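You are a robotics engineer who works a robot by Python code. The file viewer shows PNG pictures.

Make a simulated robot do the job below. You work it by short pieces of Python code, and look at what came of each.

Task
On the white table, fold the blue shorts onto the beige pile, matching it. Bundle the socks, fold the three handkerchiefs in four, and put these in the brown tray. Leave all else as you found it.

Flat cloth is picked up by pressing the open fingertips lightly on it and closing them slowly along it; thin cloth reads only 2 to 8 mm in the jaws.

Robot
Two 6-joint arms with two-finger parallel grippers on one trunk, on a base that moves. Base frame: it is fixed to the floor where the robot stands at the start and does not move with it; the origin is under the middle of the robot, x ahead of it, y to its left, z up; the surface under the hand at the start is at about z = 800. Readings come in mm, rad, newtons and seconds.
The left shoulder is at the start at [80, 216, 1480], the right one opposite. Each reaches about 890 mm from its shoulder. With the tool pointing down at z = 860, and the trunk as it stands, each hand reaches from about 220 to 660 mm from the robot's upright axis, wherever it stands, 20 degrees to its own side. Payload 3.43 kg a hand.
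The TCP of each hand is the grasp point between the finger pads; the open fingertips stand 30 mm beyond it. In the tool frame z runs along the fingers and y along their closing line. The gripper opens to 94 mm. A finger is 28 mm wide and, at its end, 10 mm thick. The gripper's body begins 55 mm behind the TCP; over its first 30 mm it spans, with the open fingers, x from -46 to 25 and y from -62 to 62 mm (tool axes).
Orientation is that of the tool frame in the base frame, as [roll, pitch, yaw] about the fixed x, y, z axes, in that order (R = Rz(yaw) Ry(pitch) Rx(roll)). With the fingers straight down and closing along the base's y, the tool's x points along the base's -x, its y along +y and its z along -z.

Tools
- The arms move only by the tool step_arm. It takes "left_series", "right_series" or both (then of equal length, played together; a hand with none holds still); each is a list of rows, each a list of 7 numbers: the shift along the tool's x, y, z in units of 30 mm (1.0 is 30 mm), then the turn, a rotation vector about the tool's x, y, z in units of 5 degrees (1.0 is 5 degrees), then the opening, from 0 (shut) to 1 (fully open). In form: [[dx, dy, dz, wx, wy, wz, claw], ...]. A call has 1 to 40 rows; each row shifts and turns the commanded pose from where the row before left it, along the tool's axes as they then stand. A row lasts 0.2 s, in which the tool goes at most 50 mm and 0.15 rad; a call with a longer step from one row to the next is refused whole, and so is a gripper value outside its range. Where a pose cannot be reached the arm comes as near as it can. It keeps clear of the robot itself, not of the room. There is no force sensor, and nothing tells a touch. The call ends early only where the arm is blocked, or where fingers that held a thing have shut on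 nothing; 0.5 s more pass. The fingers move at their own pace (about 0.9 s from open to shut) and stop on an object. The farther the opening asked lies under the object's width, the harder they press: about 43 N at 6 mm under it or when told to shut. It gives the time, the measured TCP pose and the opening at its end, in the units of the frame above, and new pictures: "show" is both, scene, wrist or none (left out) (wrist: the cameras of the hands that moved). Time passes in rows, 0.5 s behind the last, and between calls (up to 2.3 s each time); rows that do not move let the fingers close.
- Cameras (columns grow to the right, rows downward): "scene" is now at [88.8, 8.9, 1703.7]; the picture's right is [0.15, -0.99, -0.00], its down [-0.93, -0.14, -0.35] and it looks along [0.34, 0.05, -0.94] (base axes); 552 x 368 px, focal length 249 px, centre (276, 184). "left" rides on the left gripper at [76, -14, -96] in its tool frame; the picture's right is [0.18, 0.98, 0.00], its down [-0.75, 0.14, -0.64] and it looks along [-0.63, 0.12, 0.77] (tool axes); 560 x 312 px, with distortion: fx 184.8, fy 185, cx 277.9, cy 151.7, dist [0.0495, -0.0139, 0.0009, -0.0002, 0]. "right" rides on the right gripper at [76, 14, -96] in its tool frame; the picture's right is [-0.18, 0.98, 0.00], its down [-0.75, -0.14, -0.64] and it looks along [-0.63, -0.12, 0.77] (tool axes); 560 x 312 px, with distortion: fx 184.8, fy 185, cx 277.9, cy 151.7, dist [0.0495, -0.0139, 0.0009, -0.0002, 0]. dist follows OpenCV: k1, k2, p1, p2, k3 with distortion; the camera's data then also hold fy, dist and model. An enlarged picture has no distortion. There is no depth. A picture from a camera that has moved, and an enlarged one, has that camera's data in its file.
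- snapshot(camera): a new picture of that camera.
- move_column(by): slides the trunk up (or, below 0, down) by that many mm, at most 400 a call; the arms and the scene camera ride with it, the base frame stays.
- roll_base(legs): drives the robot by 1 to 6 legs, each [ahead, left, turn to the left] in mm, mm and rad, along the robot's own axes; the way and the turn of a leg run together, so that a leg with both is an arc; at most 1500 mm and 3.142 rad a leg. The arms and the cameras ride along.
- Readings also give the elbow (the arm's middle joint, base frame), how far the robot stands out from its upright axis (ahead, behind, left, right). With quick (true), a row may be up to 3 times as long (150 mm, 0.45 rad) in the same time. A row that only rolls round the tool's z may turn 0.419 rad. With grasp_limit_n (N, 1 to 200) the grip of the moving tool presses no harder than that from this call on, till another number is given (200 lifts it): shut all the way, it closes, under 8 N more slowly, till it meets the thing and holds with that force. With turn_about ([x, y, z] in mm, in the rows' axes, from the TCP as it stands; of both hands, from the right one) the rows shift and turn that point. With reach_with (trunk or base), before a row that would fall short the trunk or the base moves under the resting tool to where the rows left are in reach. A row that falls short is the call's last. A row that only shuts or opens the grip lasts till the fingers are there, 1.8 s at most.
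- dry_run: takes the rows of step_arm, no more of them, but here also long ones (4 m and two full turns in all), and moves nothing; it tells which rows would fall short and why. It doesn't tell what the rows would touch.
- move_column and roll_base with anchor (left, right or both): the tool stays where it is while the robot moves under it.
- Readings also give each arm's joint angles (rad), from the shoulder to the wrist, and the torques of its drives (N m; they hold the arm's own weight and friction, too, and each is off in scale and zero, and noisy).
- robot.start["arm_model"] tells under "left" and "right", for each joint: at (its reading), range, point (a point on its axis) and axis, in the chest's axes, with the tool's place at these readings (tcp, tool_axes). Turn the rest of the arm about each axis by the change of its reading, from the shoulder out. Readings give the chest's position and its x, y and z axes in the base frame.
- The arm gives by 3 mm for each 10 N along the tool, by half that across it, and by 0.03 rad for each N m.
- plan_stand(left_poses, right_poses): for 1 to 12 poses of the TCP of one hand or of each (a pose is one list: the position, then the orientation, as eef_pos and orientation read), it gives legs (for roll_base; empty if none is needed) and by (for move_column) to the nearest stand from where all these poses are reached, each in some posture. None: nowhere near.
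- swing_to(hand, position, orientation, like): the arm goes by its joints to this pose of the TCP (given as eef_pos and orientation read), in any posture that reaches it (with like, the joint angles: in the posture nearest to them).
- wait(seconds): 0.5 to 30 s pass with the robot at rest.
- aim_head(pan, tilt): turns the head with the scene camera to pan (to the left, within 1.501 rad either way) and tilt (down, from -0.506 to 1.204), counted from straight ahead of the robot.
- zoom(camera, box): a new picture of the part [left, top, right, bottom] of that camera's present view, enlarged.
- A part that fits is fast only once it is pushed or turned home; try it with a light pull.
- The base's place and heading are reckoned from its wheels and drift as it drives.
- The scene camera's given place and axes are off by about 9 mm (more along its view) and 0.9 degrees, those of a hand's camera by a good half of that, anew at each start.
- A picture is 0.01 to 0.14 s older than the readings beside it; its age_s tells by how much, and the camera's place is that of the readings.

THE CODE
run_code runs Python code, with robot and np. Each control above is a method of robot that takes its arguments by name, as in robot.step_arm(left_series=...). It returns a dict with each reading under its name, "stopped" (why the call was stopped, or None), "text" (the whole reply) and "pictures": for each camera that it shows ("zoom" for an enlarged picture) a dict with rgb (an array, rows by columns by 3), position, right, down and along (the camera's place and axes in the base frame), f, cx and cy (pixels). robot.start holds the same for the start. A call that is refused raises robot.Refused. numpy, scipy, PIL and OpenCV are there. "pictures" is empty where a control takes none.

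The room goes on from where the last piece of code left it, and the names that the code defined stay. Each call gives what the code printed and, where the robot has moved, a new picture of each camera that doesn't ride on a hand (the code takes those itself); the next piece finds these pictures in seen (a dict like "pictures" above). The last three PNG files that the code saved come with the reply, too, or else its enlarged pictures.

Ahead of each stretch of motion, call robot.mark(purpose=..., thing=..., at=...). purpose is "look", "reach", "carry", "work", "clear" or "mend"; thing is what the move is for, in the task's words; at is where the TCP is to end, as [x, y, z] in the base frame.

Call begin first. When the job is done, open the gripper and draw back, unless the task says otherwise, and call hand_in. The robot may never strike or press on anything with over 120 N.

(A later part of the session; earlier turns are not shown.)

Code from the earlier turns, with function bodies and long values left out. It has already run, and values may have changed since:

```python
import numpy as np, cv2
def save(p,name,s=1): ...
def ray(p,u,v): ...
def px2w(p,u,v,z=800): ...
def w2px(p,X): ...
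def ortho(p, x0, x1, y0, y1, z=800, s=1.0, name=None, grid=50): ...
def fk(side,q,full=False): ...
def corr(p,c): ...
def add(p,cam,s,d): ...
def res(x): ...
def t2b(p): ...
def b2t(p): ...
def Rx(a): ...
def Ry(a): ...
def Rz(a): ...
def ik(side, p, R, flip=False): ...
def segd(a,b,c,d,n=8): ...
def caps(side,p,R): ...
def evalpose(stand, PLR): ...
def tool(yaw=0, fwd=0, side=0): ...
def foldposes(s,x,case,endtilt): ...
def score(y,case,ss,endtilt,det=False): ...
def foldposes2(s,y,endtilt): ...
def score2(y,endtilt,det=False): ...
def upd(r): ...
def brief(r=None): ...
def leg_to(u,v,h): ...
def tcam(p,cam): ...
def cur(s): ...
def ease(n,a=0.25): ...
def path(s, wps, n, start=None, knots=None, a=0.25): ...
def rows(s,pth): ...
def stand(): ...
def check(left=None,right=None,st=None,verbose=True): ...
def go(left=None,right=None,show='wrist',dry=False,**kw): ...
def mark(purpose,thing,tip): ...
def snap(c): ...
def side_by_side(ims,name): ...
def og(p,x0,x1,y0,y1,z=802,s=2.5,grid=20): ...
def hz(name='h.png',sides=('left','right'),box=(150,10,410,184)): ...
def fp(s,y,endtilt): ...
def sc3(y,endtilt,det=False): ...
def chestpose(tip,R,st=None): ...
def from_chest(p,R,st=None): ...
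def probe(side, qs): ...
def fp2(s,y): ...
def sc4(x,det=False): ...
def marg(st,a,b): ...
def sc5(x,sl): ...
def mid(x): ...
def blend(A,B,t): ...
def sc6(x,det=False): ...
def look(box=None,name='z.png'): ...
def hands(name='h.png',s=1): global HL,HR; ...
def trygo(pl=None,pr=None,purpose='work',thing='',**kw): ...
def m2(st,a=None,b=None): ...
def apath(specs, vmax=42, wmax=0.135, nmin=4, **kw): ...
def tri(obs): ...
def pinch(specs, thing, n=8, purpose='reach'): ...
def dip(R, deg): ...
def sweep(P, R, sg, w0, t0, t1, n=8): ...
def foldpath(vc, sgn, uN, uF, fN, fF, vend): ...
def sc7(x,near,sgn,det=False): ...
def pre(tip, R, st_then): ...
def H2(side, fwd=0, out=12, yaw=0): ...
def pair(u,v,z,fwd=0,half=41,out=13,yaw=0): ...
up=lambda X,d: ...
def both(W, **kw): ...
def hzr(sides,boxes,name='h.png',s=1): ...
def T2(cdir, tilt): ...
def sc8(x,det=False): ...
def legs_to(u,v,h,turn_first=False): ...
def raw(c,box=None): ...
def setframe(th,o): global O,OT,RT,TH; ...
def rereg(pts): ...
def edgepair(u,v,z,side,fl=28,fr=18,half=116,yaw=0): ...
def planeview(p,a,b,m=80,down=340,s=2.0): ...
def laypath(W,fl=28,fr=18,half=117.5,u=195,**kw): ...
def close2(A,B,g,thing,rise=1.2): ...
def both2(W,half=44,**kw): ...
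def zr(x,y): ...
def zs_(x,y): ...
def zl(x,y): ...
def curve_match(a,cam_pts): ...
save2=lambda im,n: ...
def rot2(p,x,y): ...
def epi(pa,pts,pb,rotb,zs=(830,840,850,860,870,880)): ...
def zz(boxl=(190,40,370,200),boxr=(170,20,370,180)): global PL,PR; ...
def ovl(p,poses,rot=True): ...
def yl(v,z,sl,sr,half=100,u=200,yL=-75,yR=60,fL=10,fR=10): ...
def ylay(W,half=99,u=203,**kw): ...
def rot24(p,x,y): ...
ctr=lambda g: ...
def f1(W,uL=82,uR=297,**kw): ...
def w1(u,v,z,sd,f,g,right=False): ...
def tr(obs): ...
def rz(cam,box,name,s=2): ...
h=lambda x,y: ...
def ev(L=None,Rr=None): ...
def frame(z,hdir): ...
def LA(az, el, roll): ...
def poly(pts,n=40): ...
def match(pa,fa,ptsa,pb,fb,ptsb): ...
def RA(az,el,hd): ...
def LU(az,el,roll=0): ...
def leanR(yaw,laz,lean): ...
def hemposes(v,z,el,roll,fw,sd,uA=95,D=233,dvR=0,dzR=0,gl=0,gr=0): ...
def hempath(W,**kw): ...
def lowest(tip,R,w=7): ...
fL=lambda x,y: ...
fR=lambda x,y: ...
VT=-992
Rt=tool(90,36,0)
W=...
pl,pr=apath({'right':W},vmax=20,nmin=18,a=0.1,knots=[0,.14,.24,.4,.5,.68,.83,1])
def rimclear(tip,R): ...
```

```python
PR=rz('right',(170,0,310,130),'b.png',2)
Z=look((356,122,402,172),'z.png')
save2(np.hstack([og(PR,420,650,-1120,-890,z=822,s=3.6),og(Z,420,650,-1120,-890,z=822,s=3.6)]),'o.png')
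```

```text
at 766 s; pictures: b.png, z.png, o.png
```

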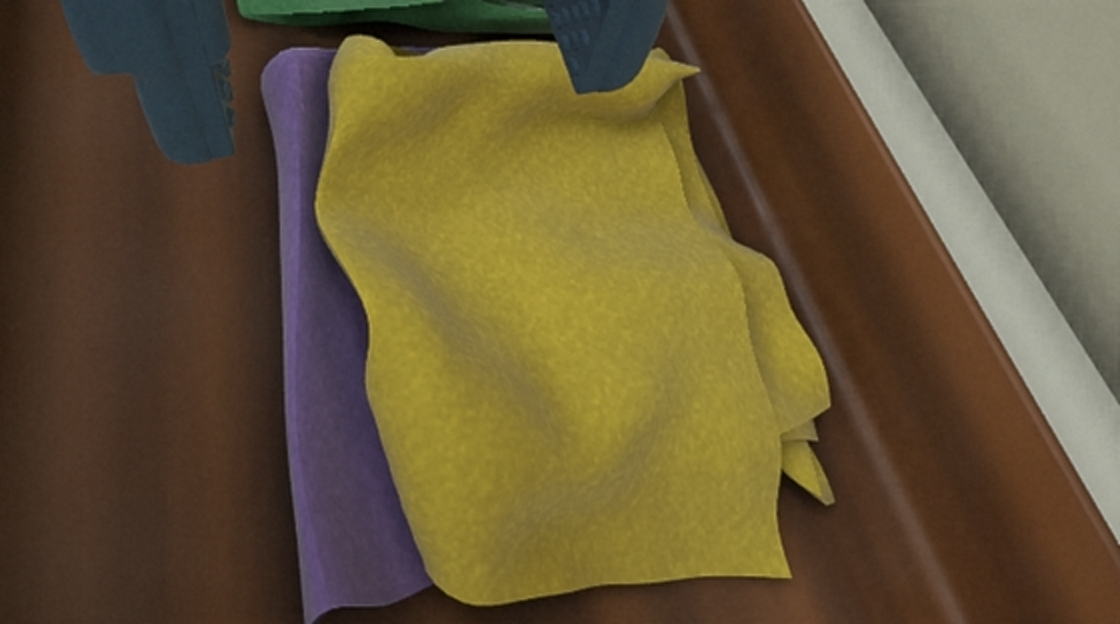

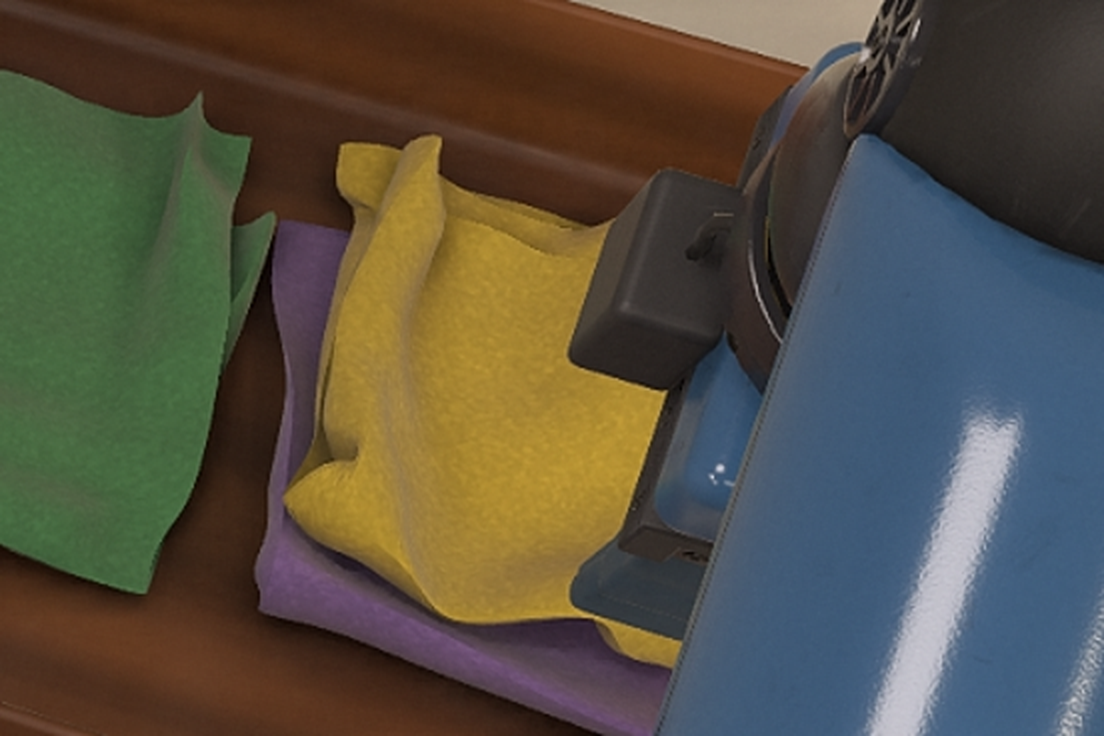

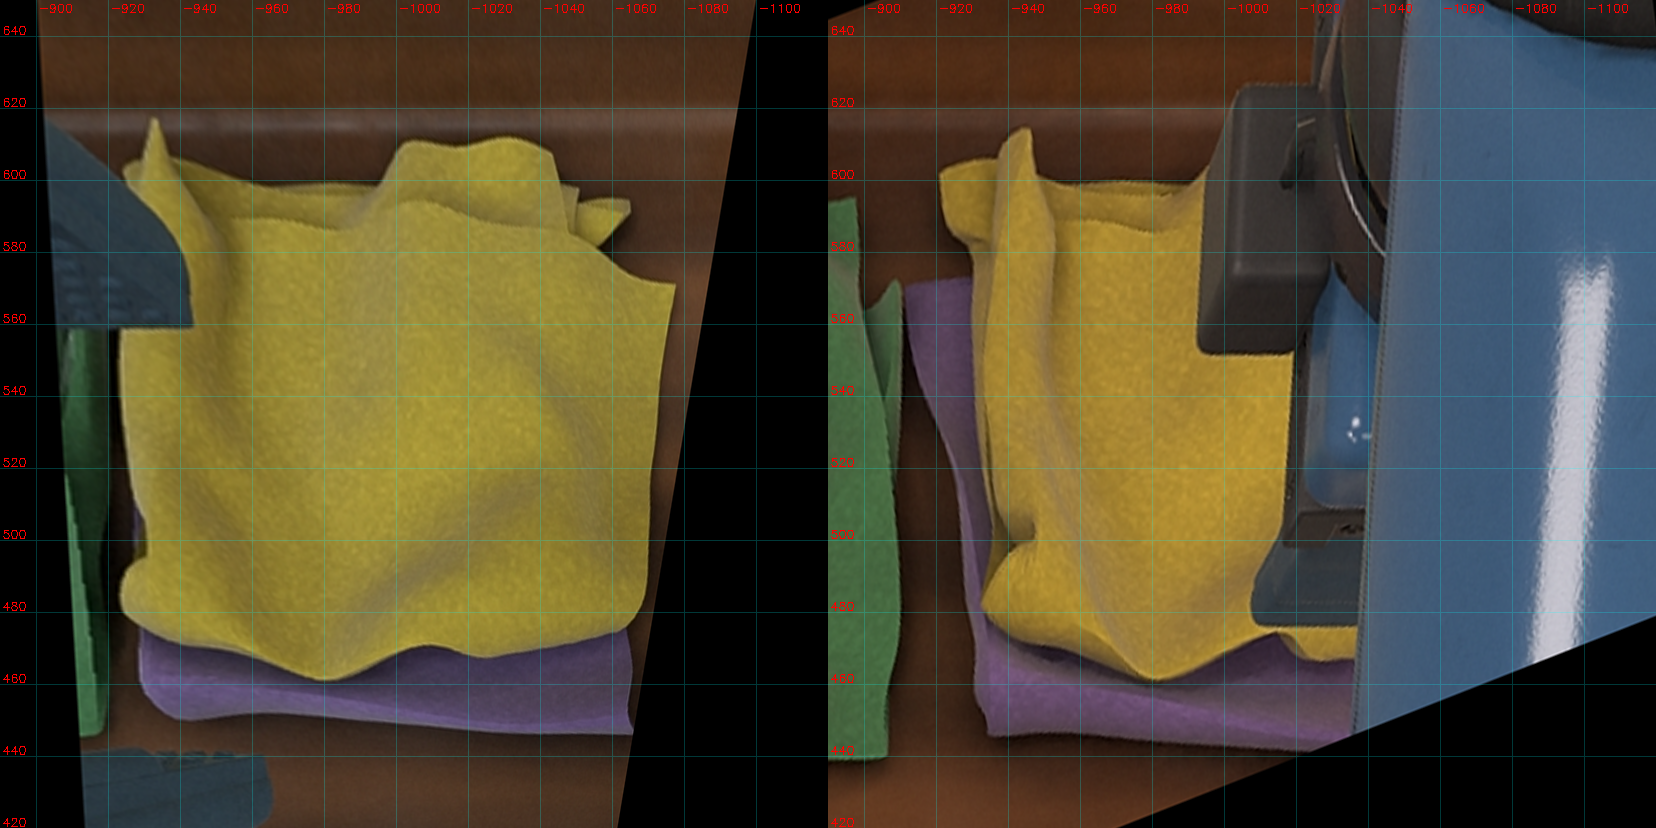

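```python
fR=lambda x,y:rot2(PR,x,y)
print('tube tip',tr([(Z,*h(438,137)),(PR,*fR(700,69))]))
print('fold corner',tr([(Z,*h(287,497)),(PR,*fR(355,37))]))
print('fold mid',tr([(Z,*h(455,622)),(PR,*fR(316,205))]))
print('kink',tr([(Z,*h(355,460)),(PR,*fR(400,56))]))
print('purple corner',tr([(Z,*h(260,610)),(PR,*fR(270,65))]))
print('fold dent',tr([(Z,*h(590,617)),(PR,*fR(370,325))]))
print('tube',tr([(Z,*h(440,225)),(PR,*fR(640,110))]))
```

```text
tube tip ([600.0, -943.0, 838.0], [0.4, 0.4])
fold corner ([477.0, -932.0, 832.0], [1.5, 1.5])
fold mid ([459.0, -981.0, 826.0], [1.2, 1.2])
kink ([485.0, -944.0, 843.0], [0.8, 0.8])
purple corner ([452.0, -934.0, 818.0], [2.9, 2.9])
fold dent ([468.0, -1012.0, 830.0], [0.4, 0.4])
tube ([580.0, -951.0, 826.0], [0.7, 0.7])
at 766 s; pictures: none, as the robot has not moved
```

```python
Rp=tool(90,1,0); Pp=np.array([529,-947,814.5])
W=[(np.array([495,-965,900.]),tool(90,9,0),72),(Pp+[0,0,42],Rp,80),(Pp+[0,0,10],Rp,80),(Pp,Rp,80)]
pl,pr=apath({'right':W},vmax=20,nmin=12,a=0.2,knots=[0,.3,.58,.83,1])
pr+=[(Pp,Rp,80)]*3+[(Pp+[0,0,3],Rp,80),(Pp+[0,0,10],Rp,80),(Pp+[0,0,24],Rp,80),(Pp+[-6,-2,44],tool(90,3,0),80),(Pp+[-20,-8,66],tool(90,7,0),80),(Pp+[-42,-18,88],tool(90,11,0),80),(Pp+[-68,-30,106],tool(90,15,0),80),(Pp+[-88,-42,117],tool(90,18,0),80),(Pp+[-97,-48,121],tool(90,20,0),80)]
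print(len(pr)); ok=trygo(None,pr,'work','yellow handkerchief')
PR=rz('right',(170,0,310,130),'b.png',2)
Z=look((356,122,402,172),'z.png')
```

```text
29
clear 269 | L reach 261 joint 0.53 elbow 217 | R reach 21 joint 0.31 elbow 190 [28  0  0  0 16 27 28]
t 772.7 stopped None base [152.3, -891.8, 0.796] chest [149.5, -892.7, 1405.1]
left tip [  55.7 -619.8  861.6] zax [ 0.76  0.   -0.64] w 33.3 q [-0.386, -0.548, 0.0, 2.035, 0.283, -0.646, 1.967] tq [0.18, -0.87, 1.1, 6.94, 0.14, 0.86, 0.07] ('cmd err', array([ 0.6, -1.3,  0.5]))
right tip [ 432.9 -995.9  936.7] zax [ 0.35 -0.   -0.94] w 80.2 q [0.572, 0.124, 0.0, 1.906, -0.012, -1.677, -1.541] tq [0.42, 10.87, -0.34, 7.32, 0.02, 0.44, -0.21] ('cmd err', array([ 0.8, -0.9,  1.2]))
at 773 s; pictures: scene, b.png, z.png
```

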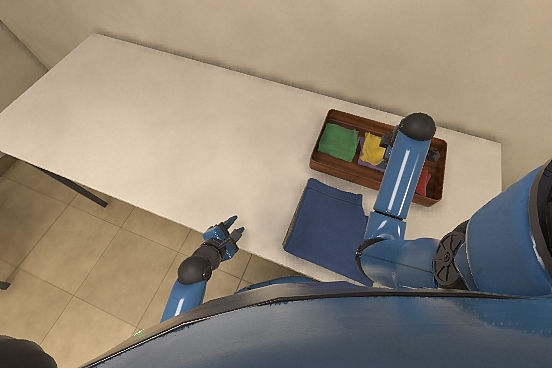

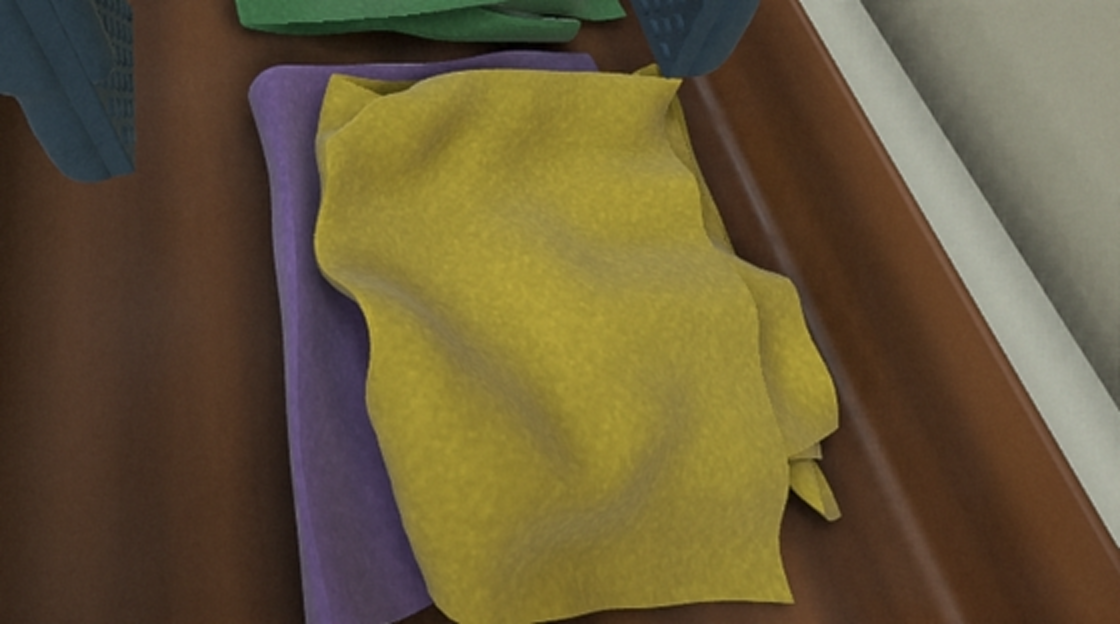

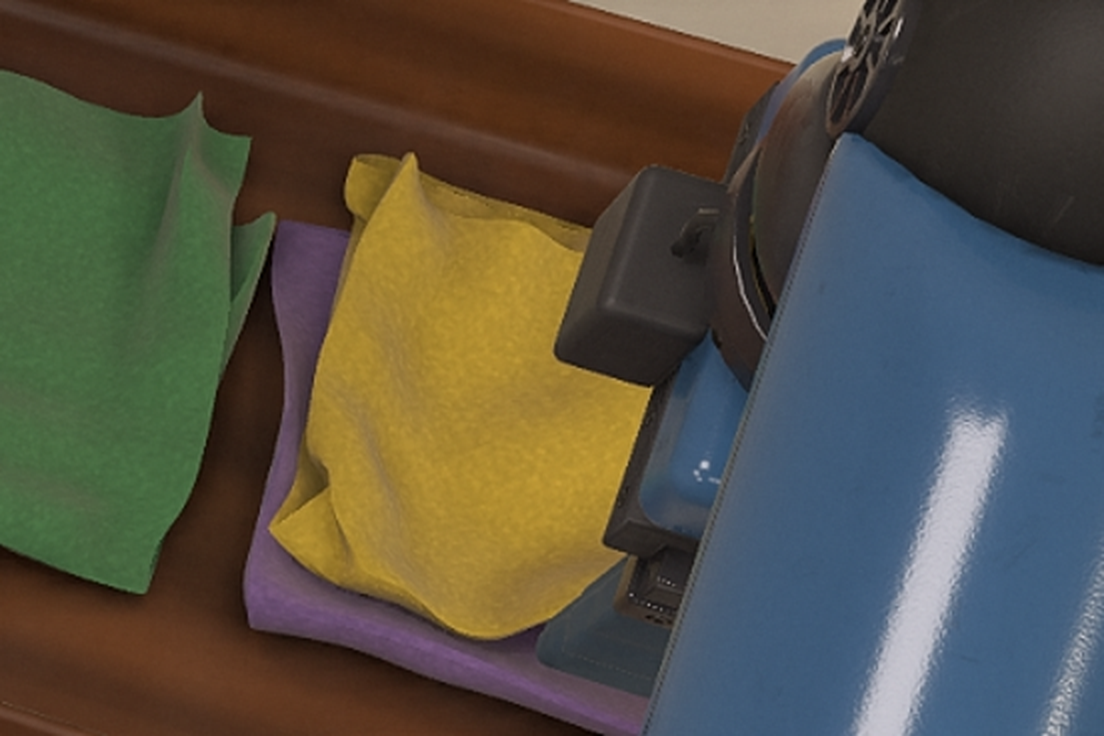

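```python
pl,pr=apath({'left':[(np.array([52,-585,905.]),LU(0,40,42),60),(np.array([50,-500,965.]),LU(0,42,36),90)],'right':[(np.array([365,-1120,975.]),tool(80,22,-8),86),(np.array([250,-1290,995.]),tool(62,22,-20),90)]},vmax=36,wmax=0.1,nmin=10,knots=[0,.42,1])
print(len(pr)); ok=trygo(pl,pr,'clear','yellow handkerchief')
ZT=look((295,100,465,215),'z.png')
ZP=look((270,168,410,298),'c.png')
save2(np.vstack([og(ZT,350,680,-1260,-730,z=818,s=2.0),og(ZP,0,350,-1260,-730,z=840,s=2.0)]),'o.png')
```

```text
13
clear 271 | L reach 263 joint 0.30 elbow 194 | R reach 232 joint 0.25 elbow 181 [ 0  0 12 12  0  5 11]
t 775.8 stopped None base [152.3, -891.8, 0.796] chest [149.4, -892.6, 1405.0]
left tip [  51.2 -501.   965.4] zax [ 0.74 -0.   -0.67] w 90.3 q [0.183, -0.367, 0.0, 2.271, 0.586, -1.292, 1.733] tq [0.08, 2.11, 1.03, 7.12, 0.5, 0.69, 0.07] ('cmd err', array([ 1.1, -0.9,  0.3]))
right tip [  251.  -1291.3   995.5] zax [ 0.38 -0.32 -0.87] w 89.2 q [1.429, -0.087, 0.0, 2.293, 0.061, -1.689, -1.948] tq [-0.17, 7.17, -0.46, 6.07, -0.03, 0.68, -0.19] ('cmd err', array([ 0.9, -1.2,  0.4]))
at 776 s; pictures: scene, z.png, c.png, o.png
```

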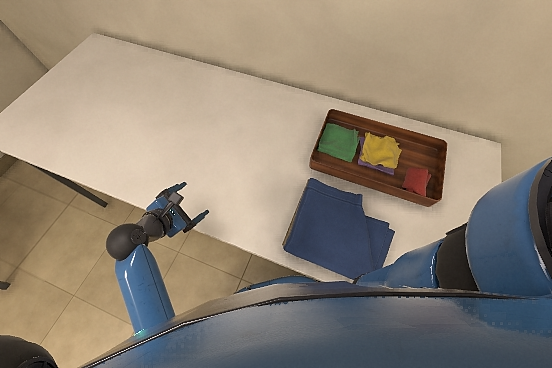

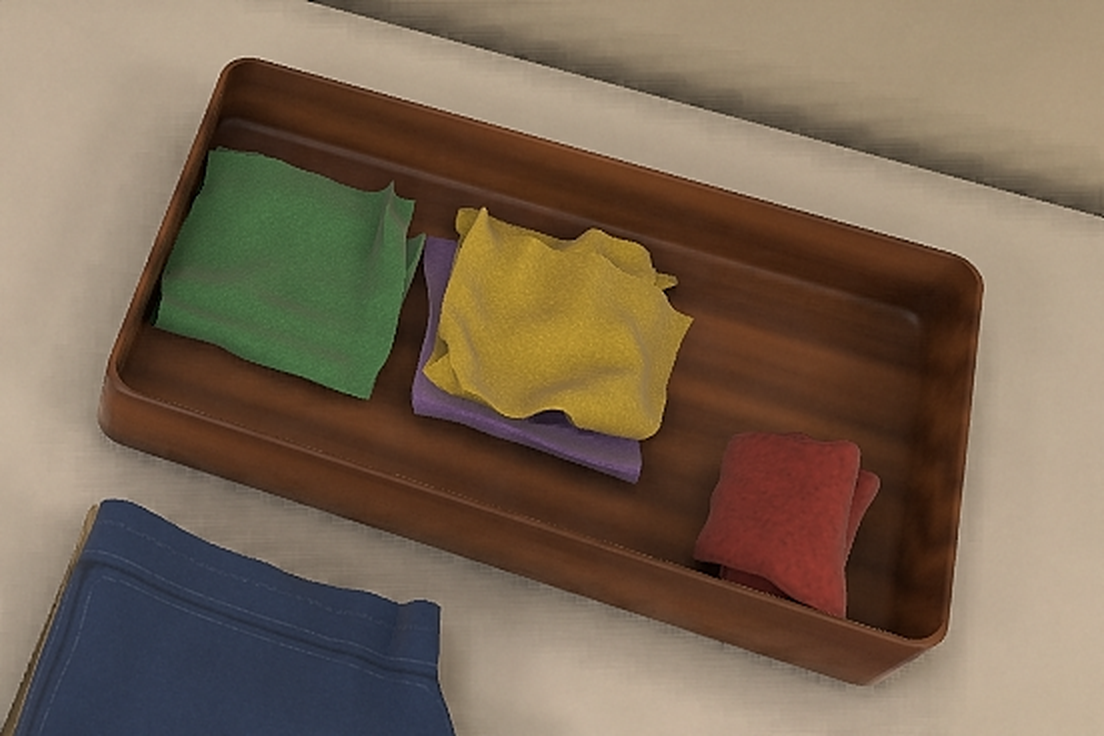

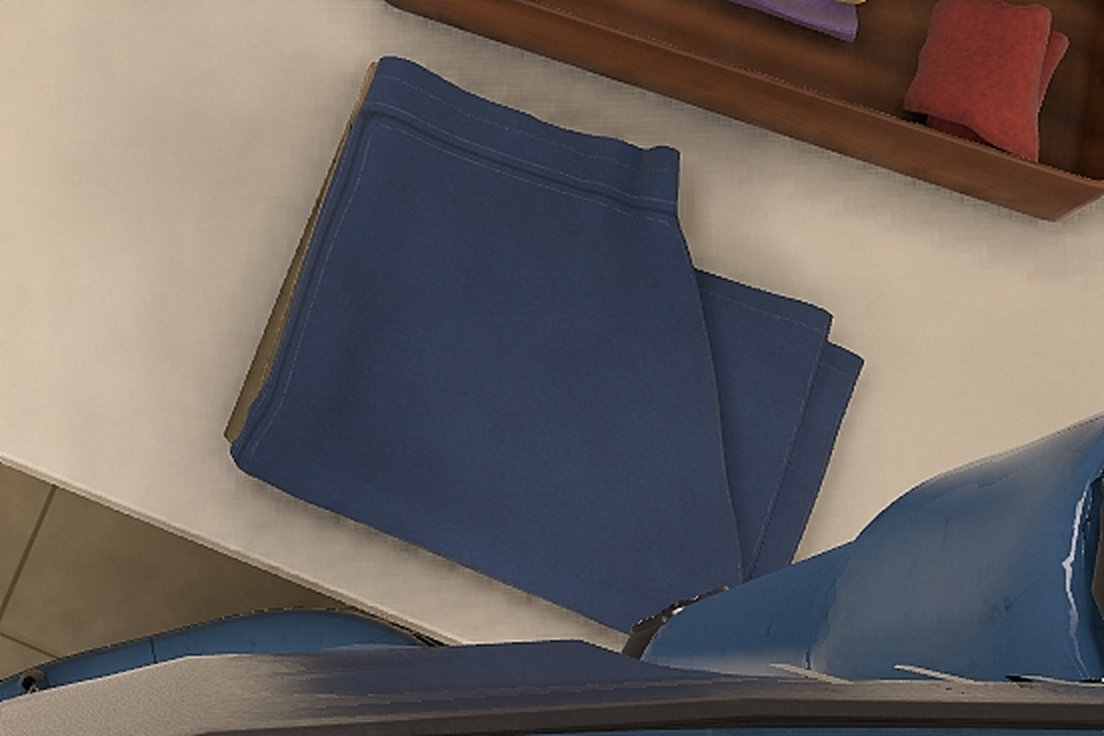

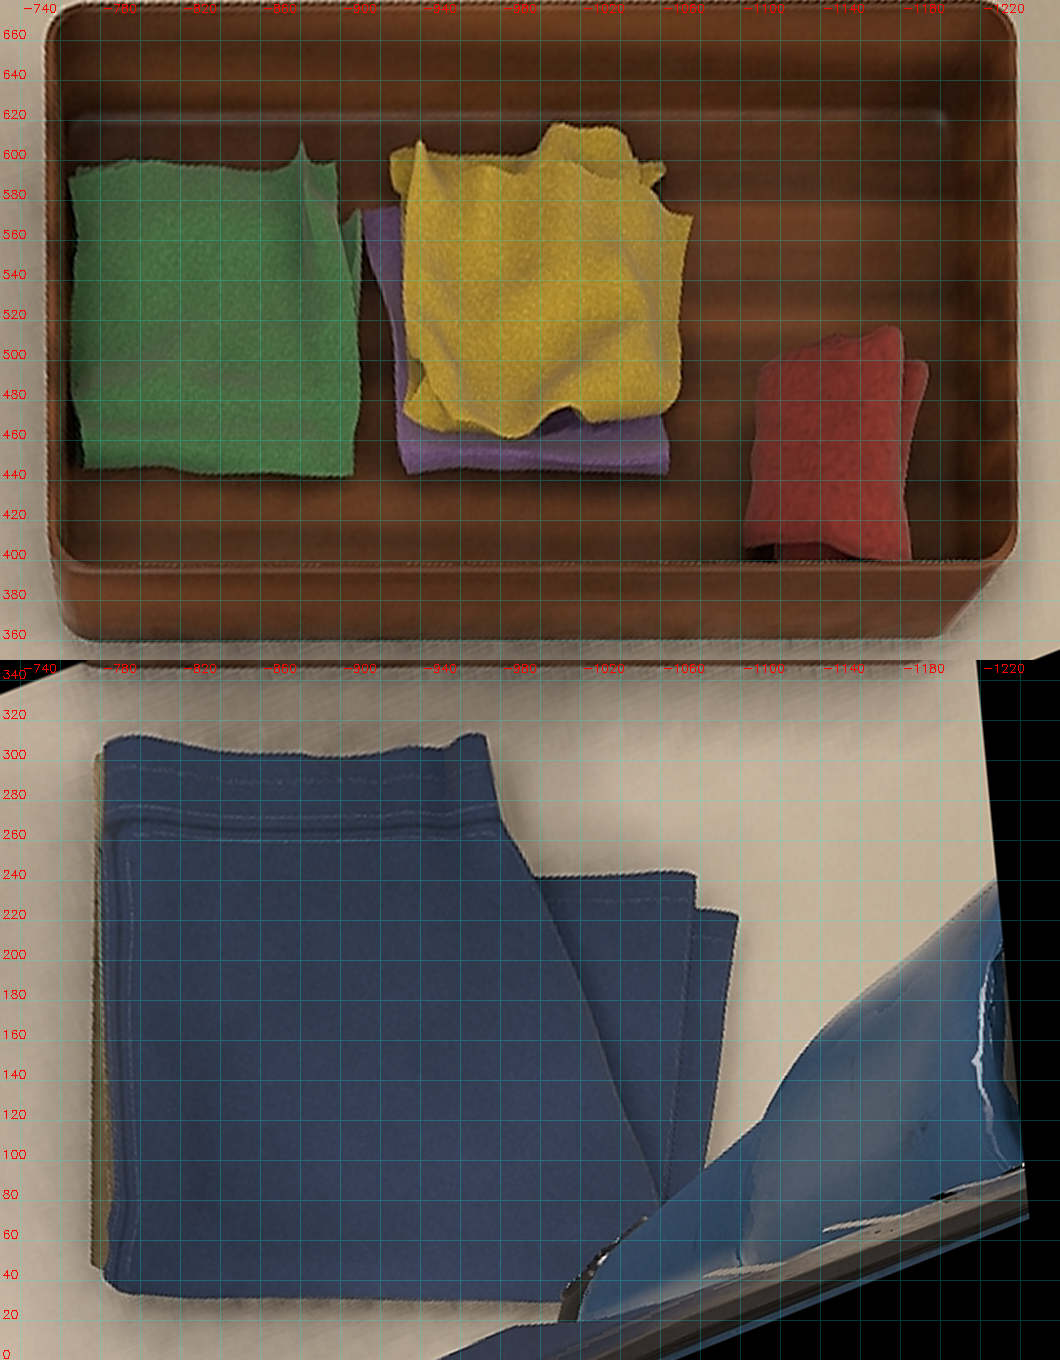

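Request:
hand_in()

```text
Handed in.
```

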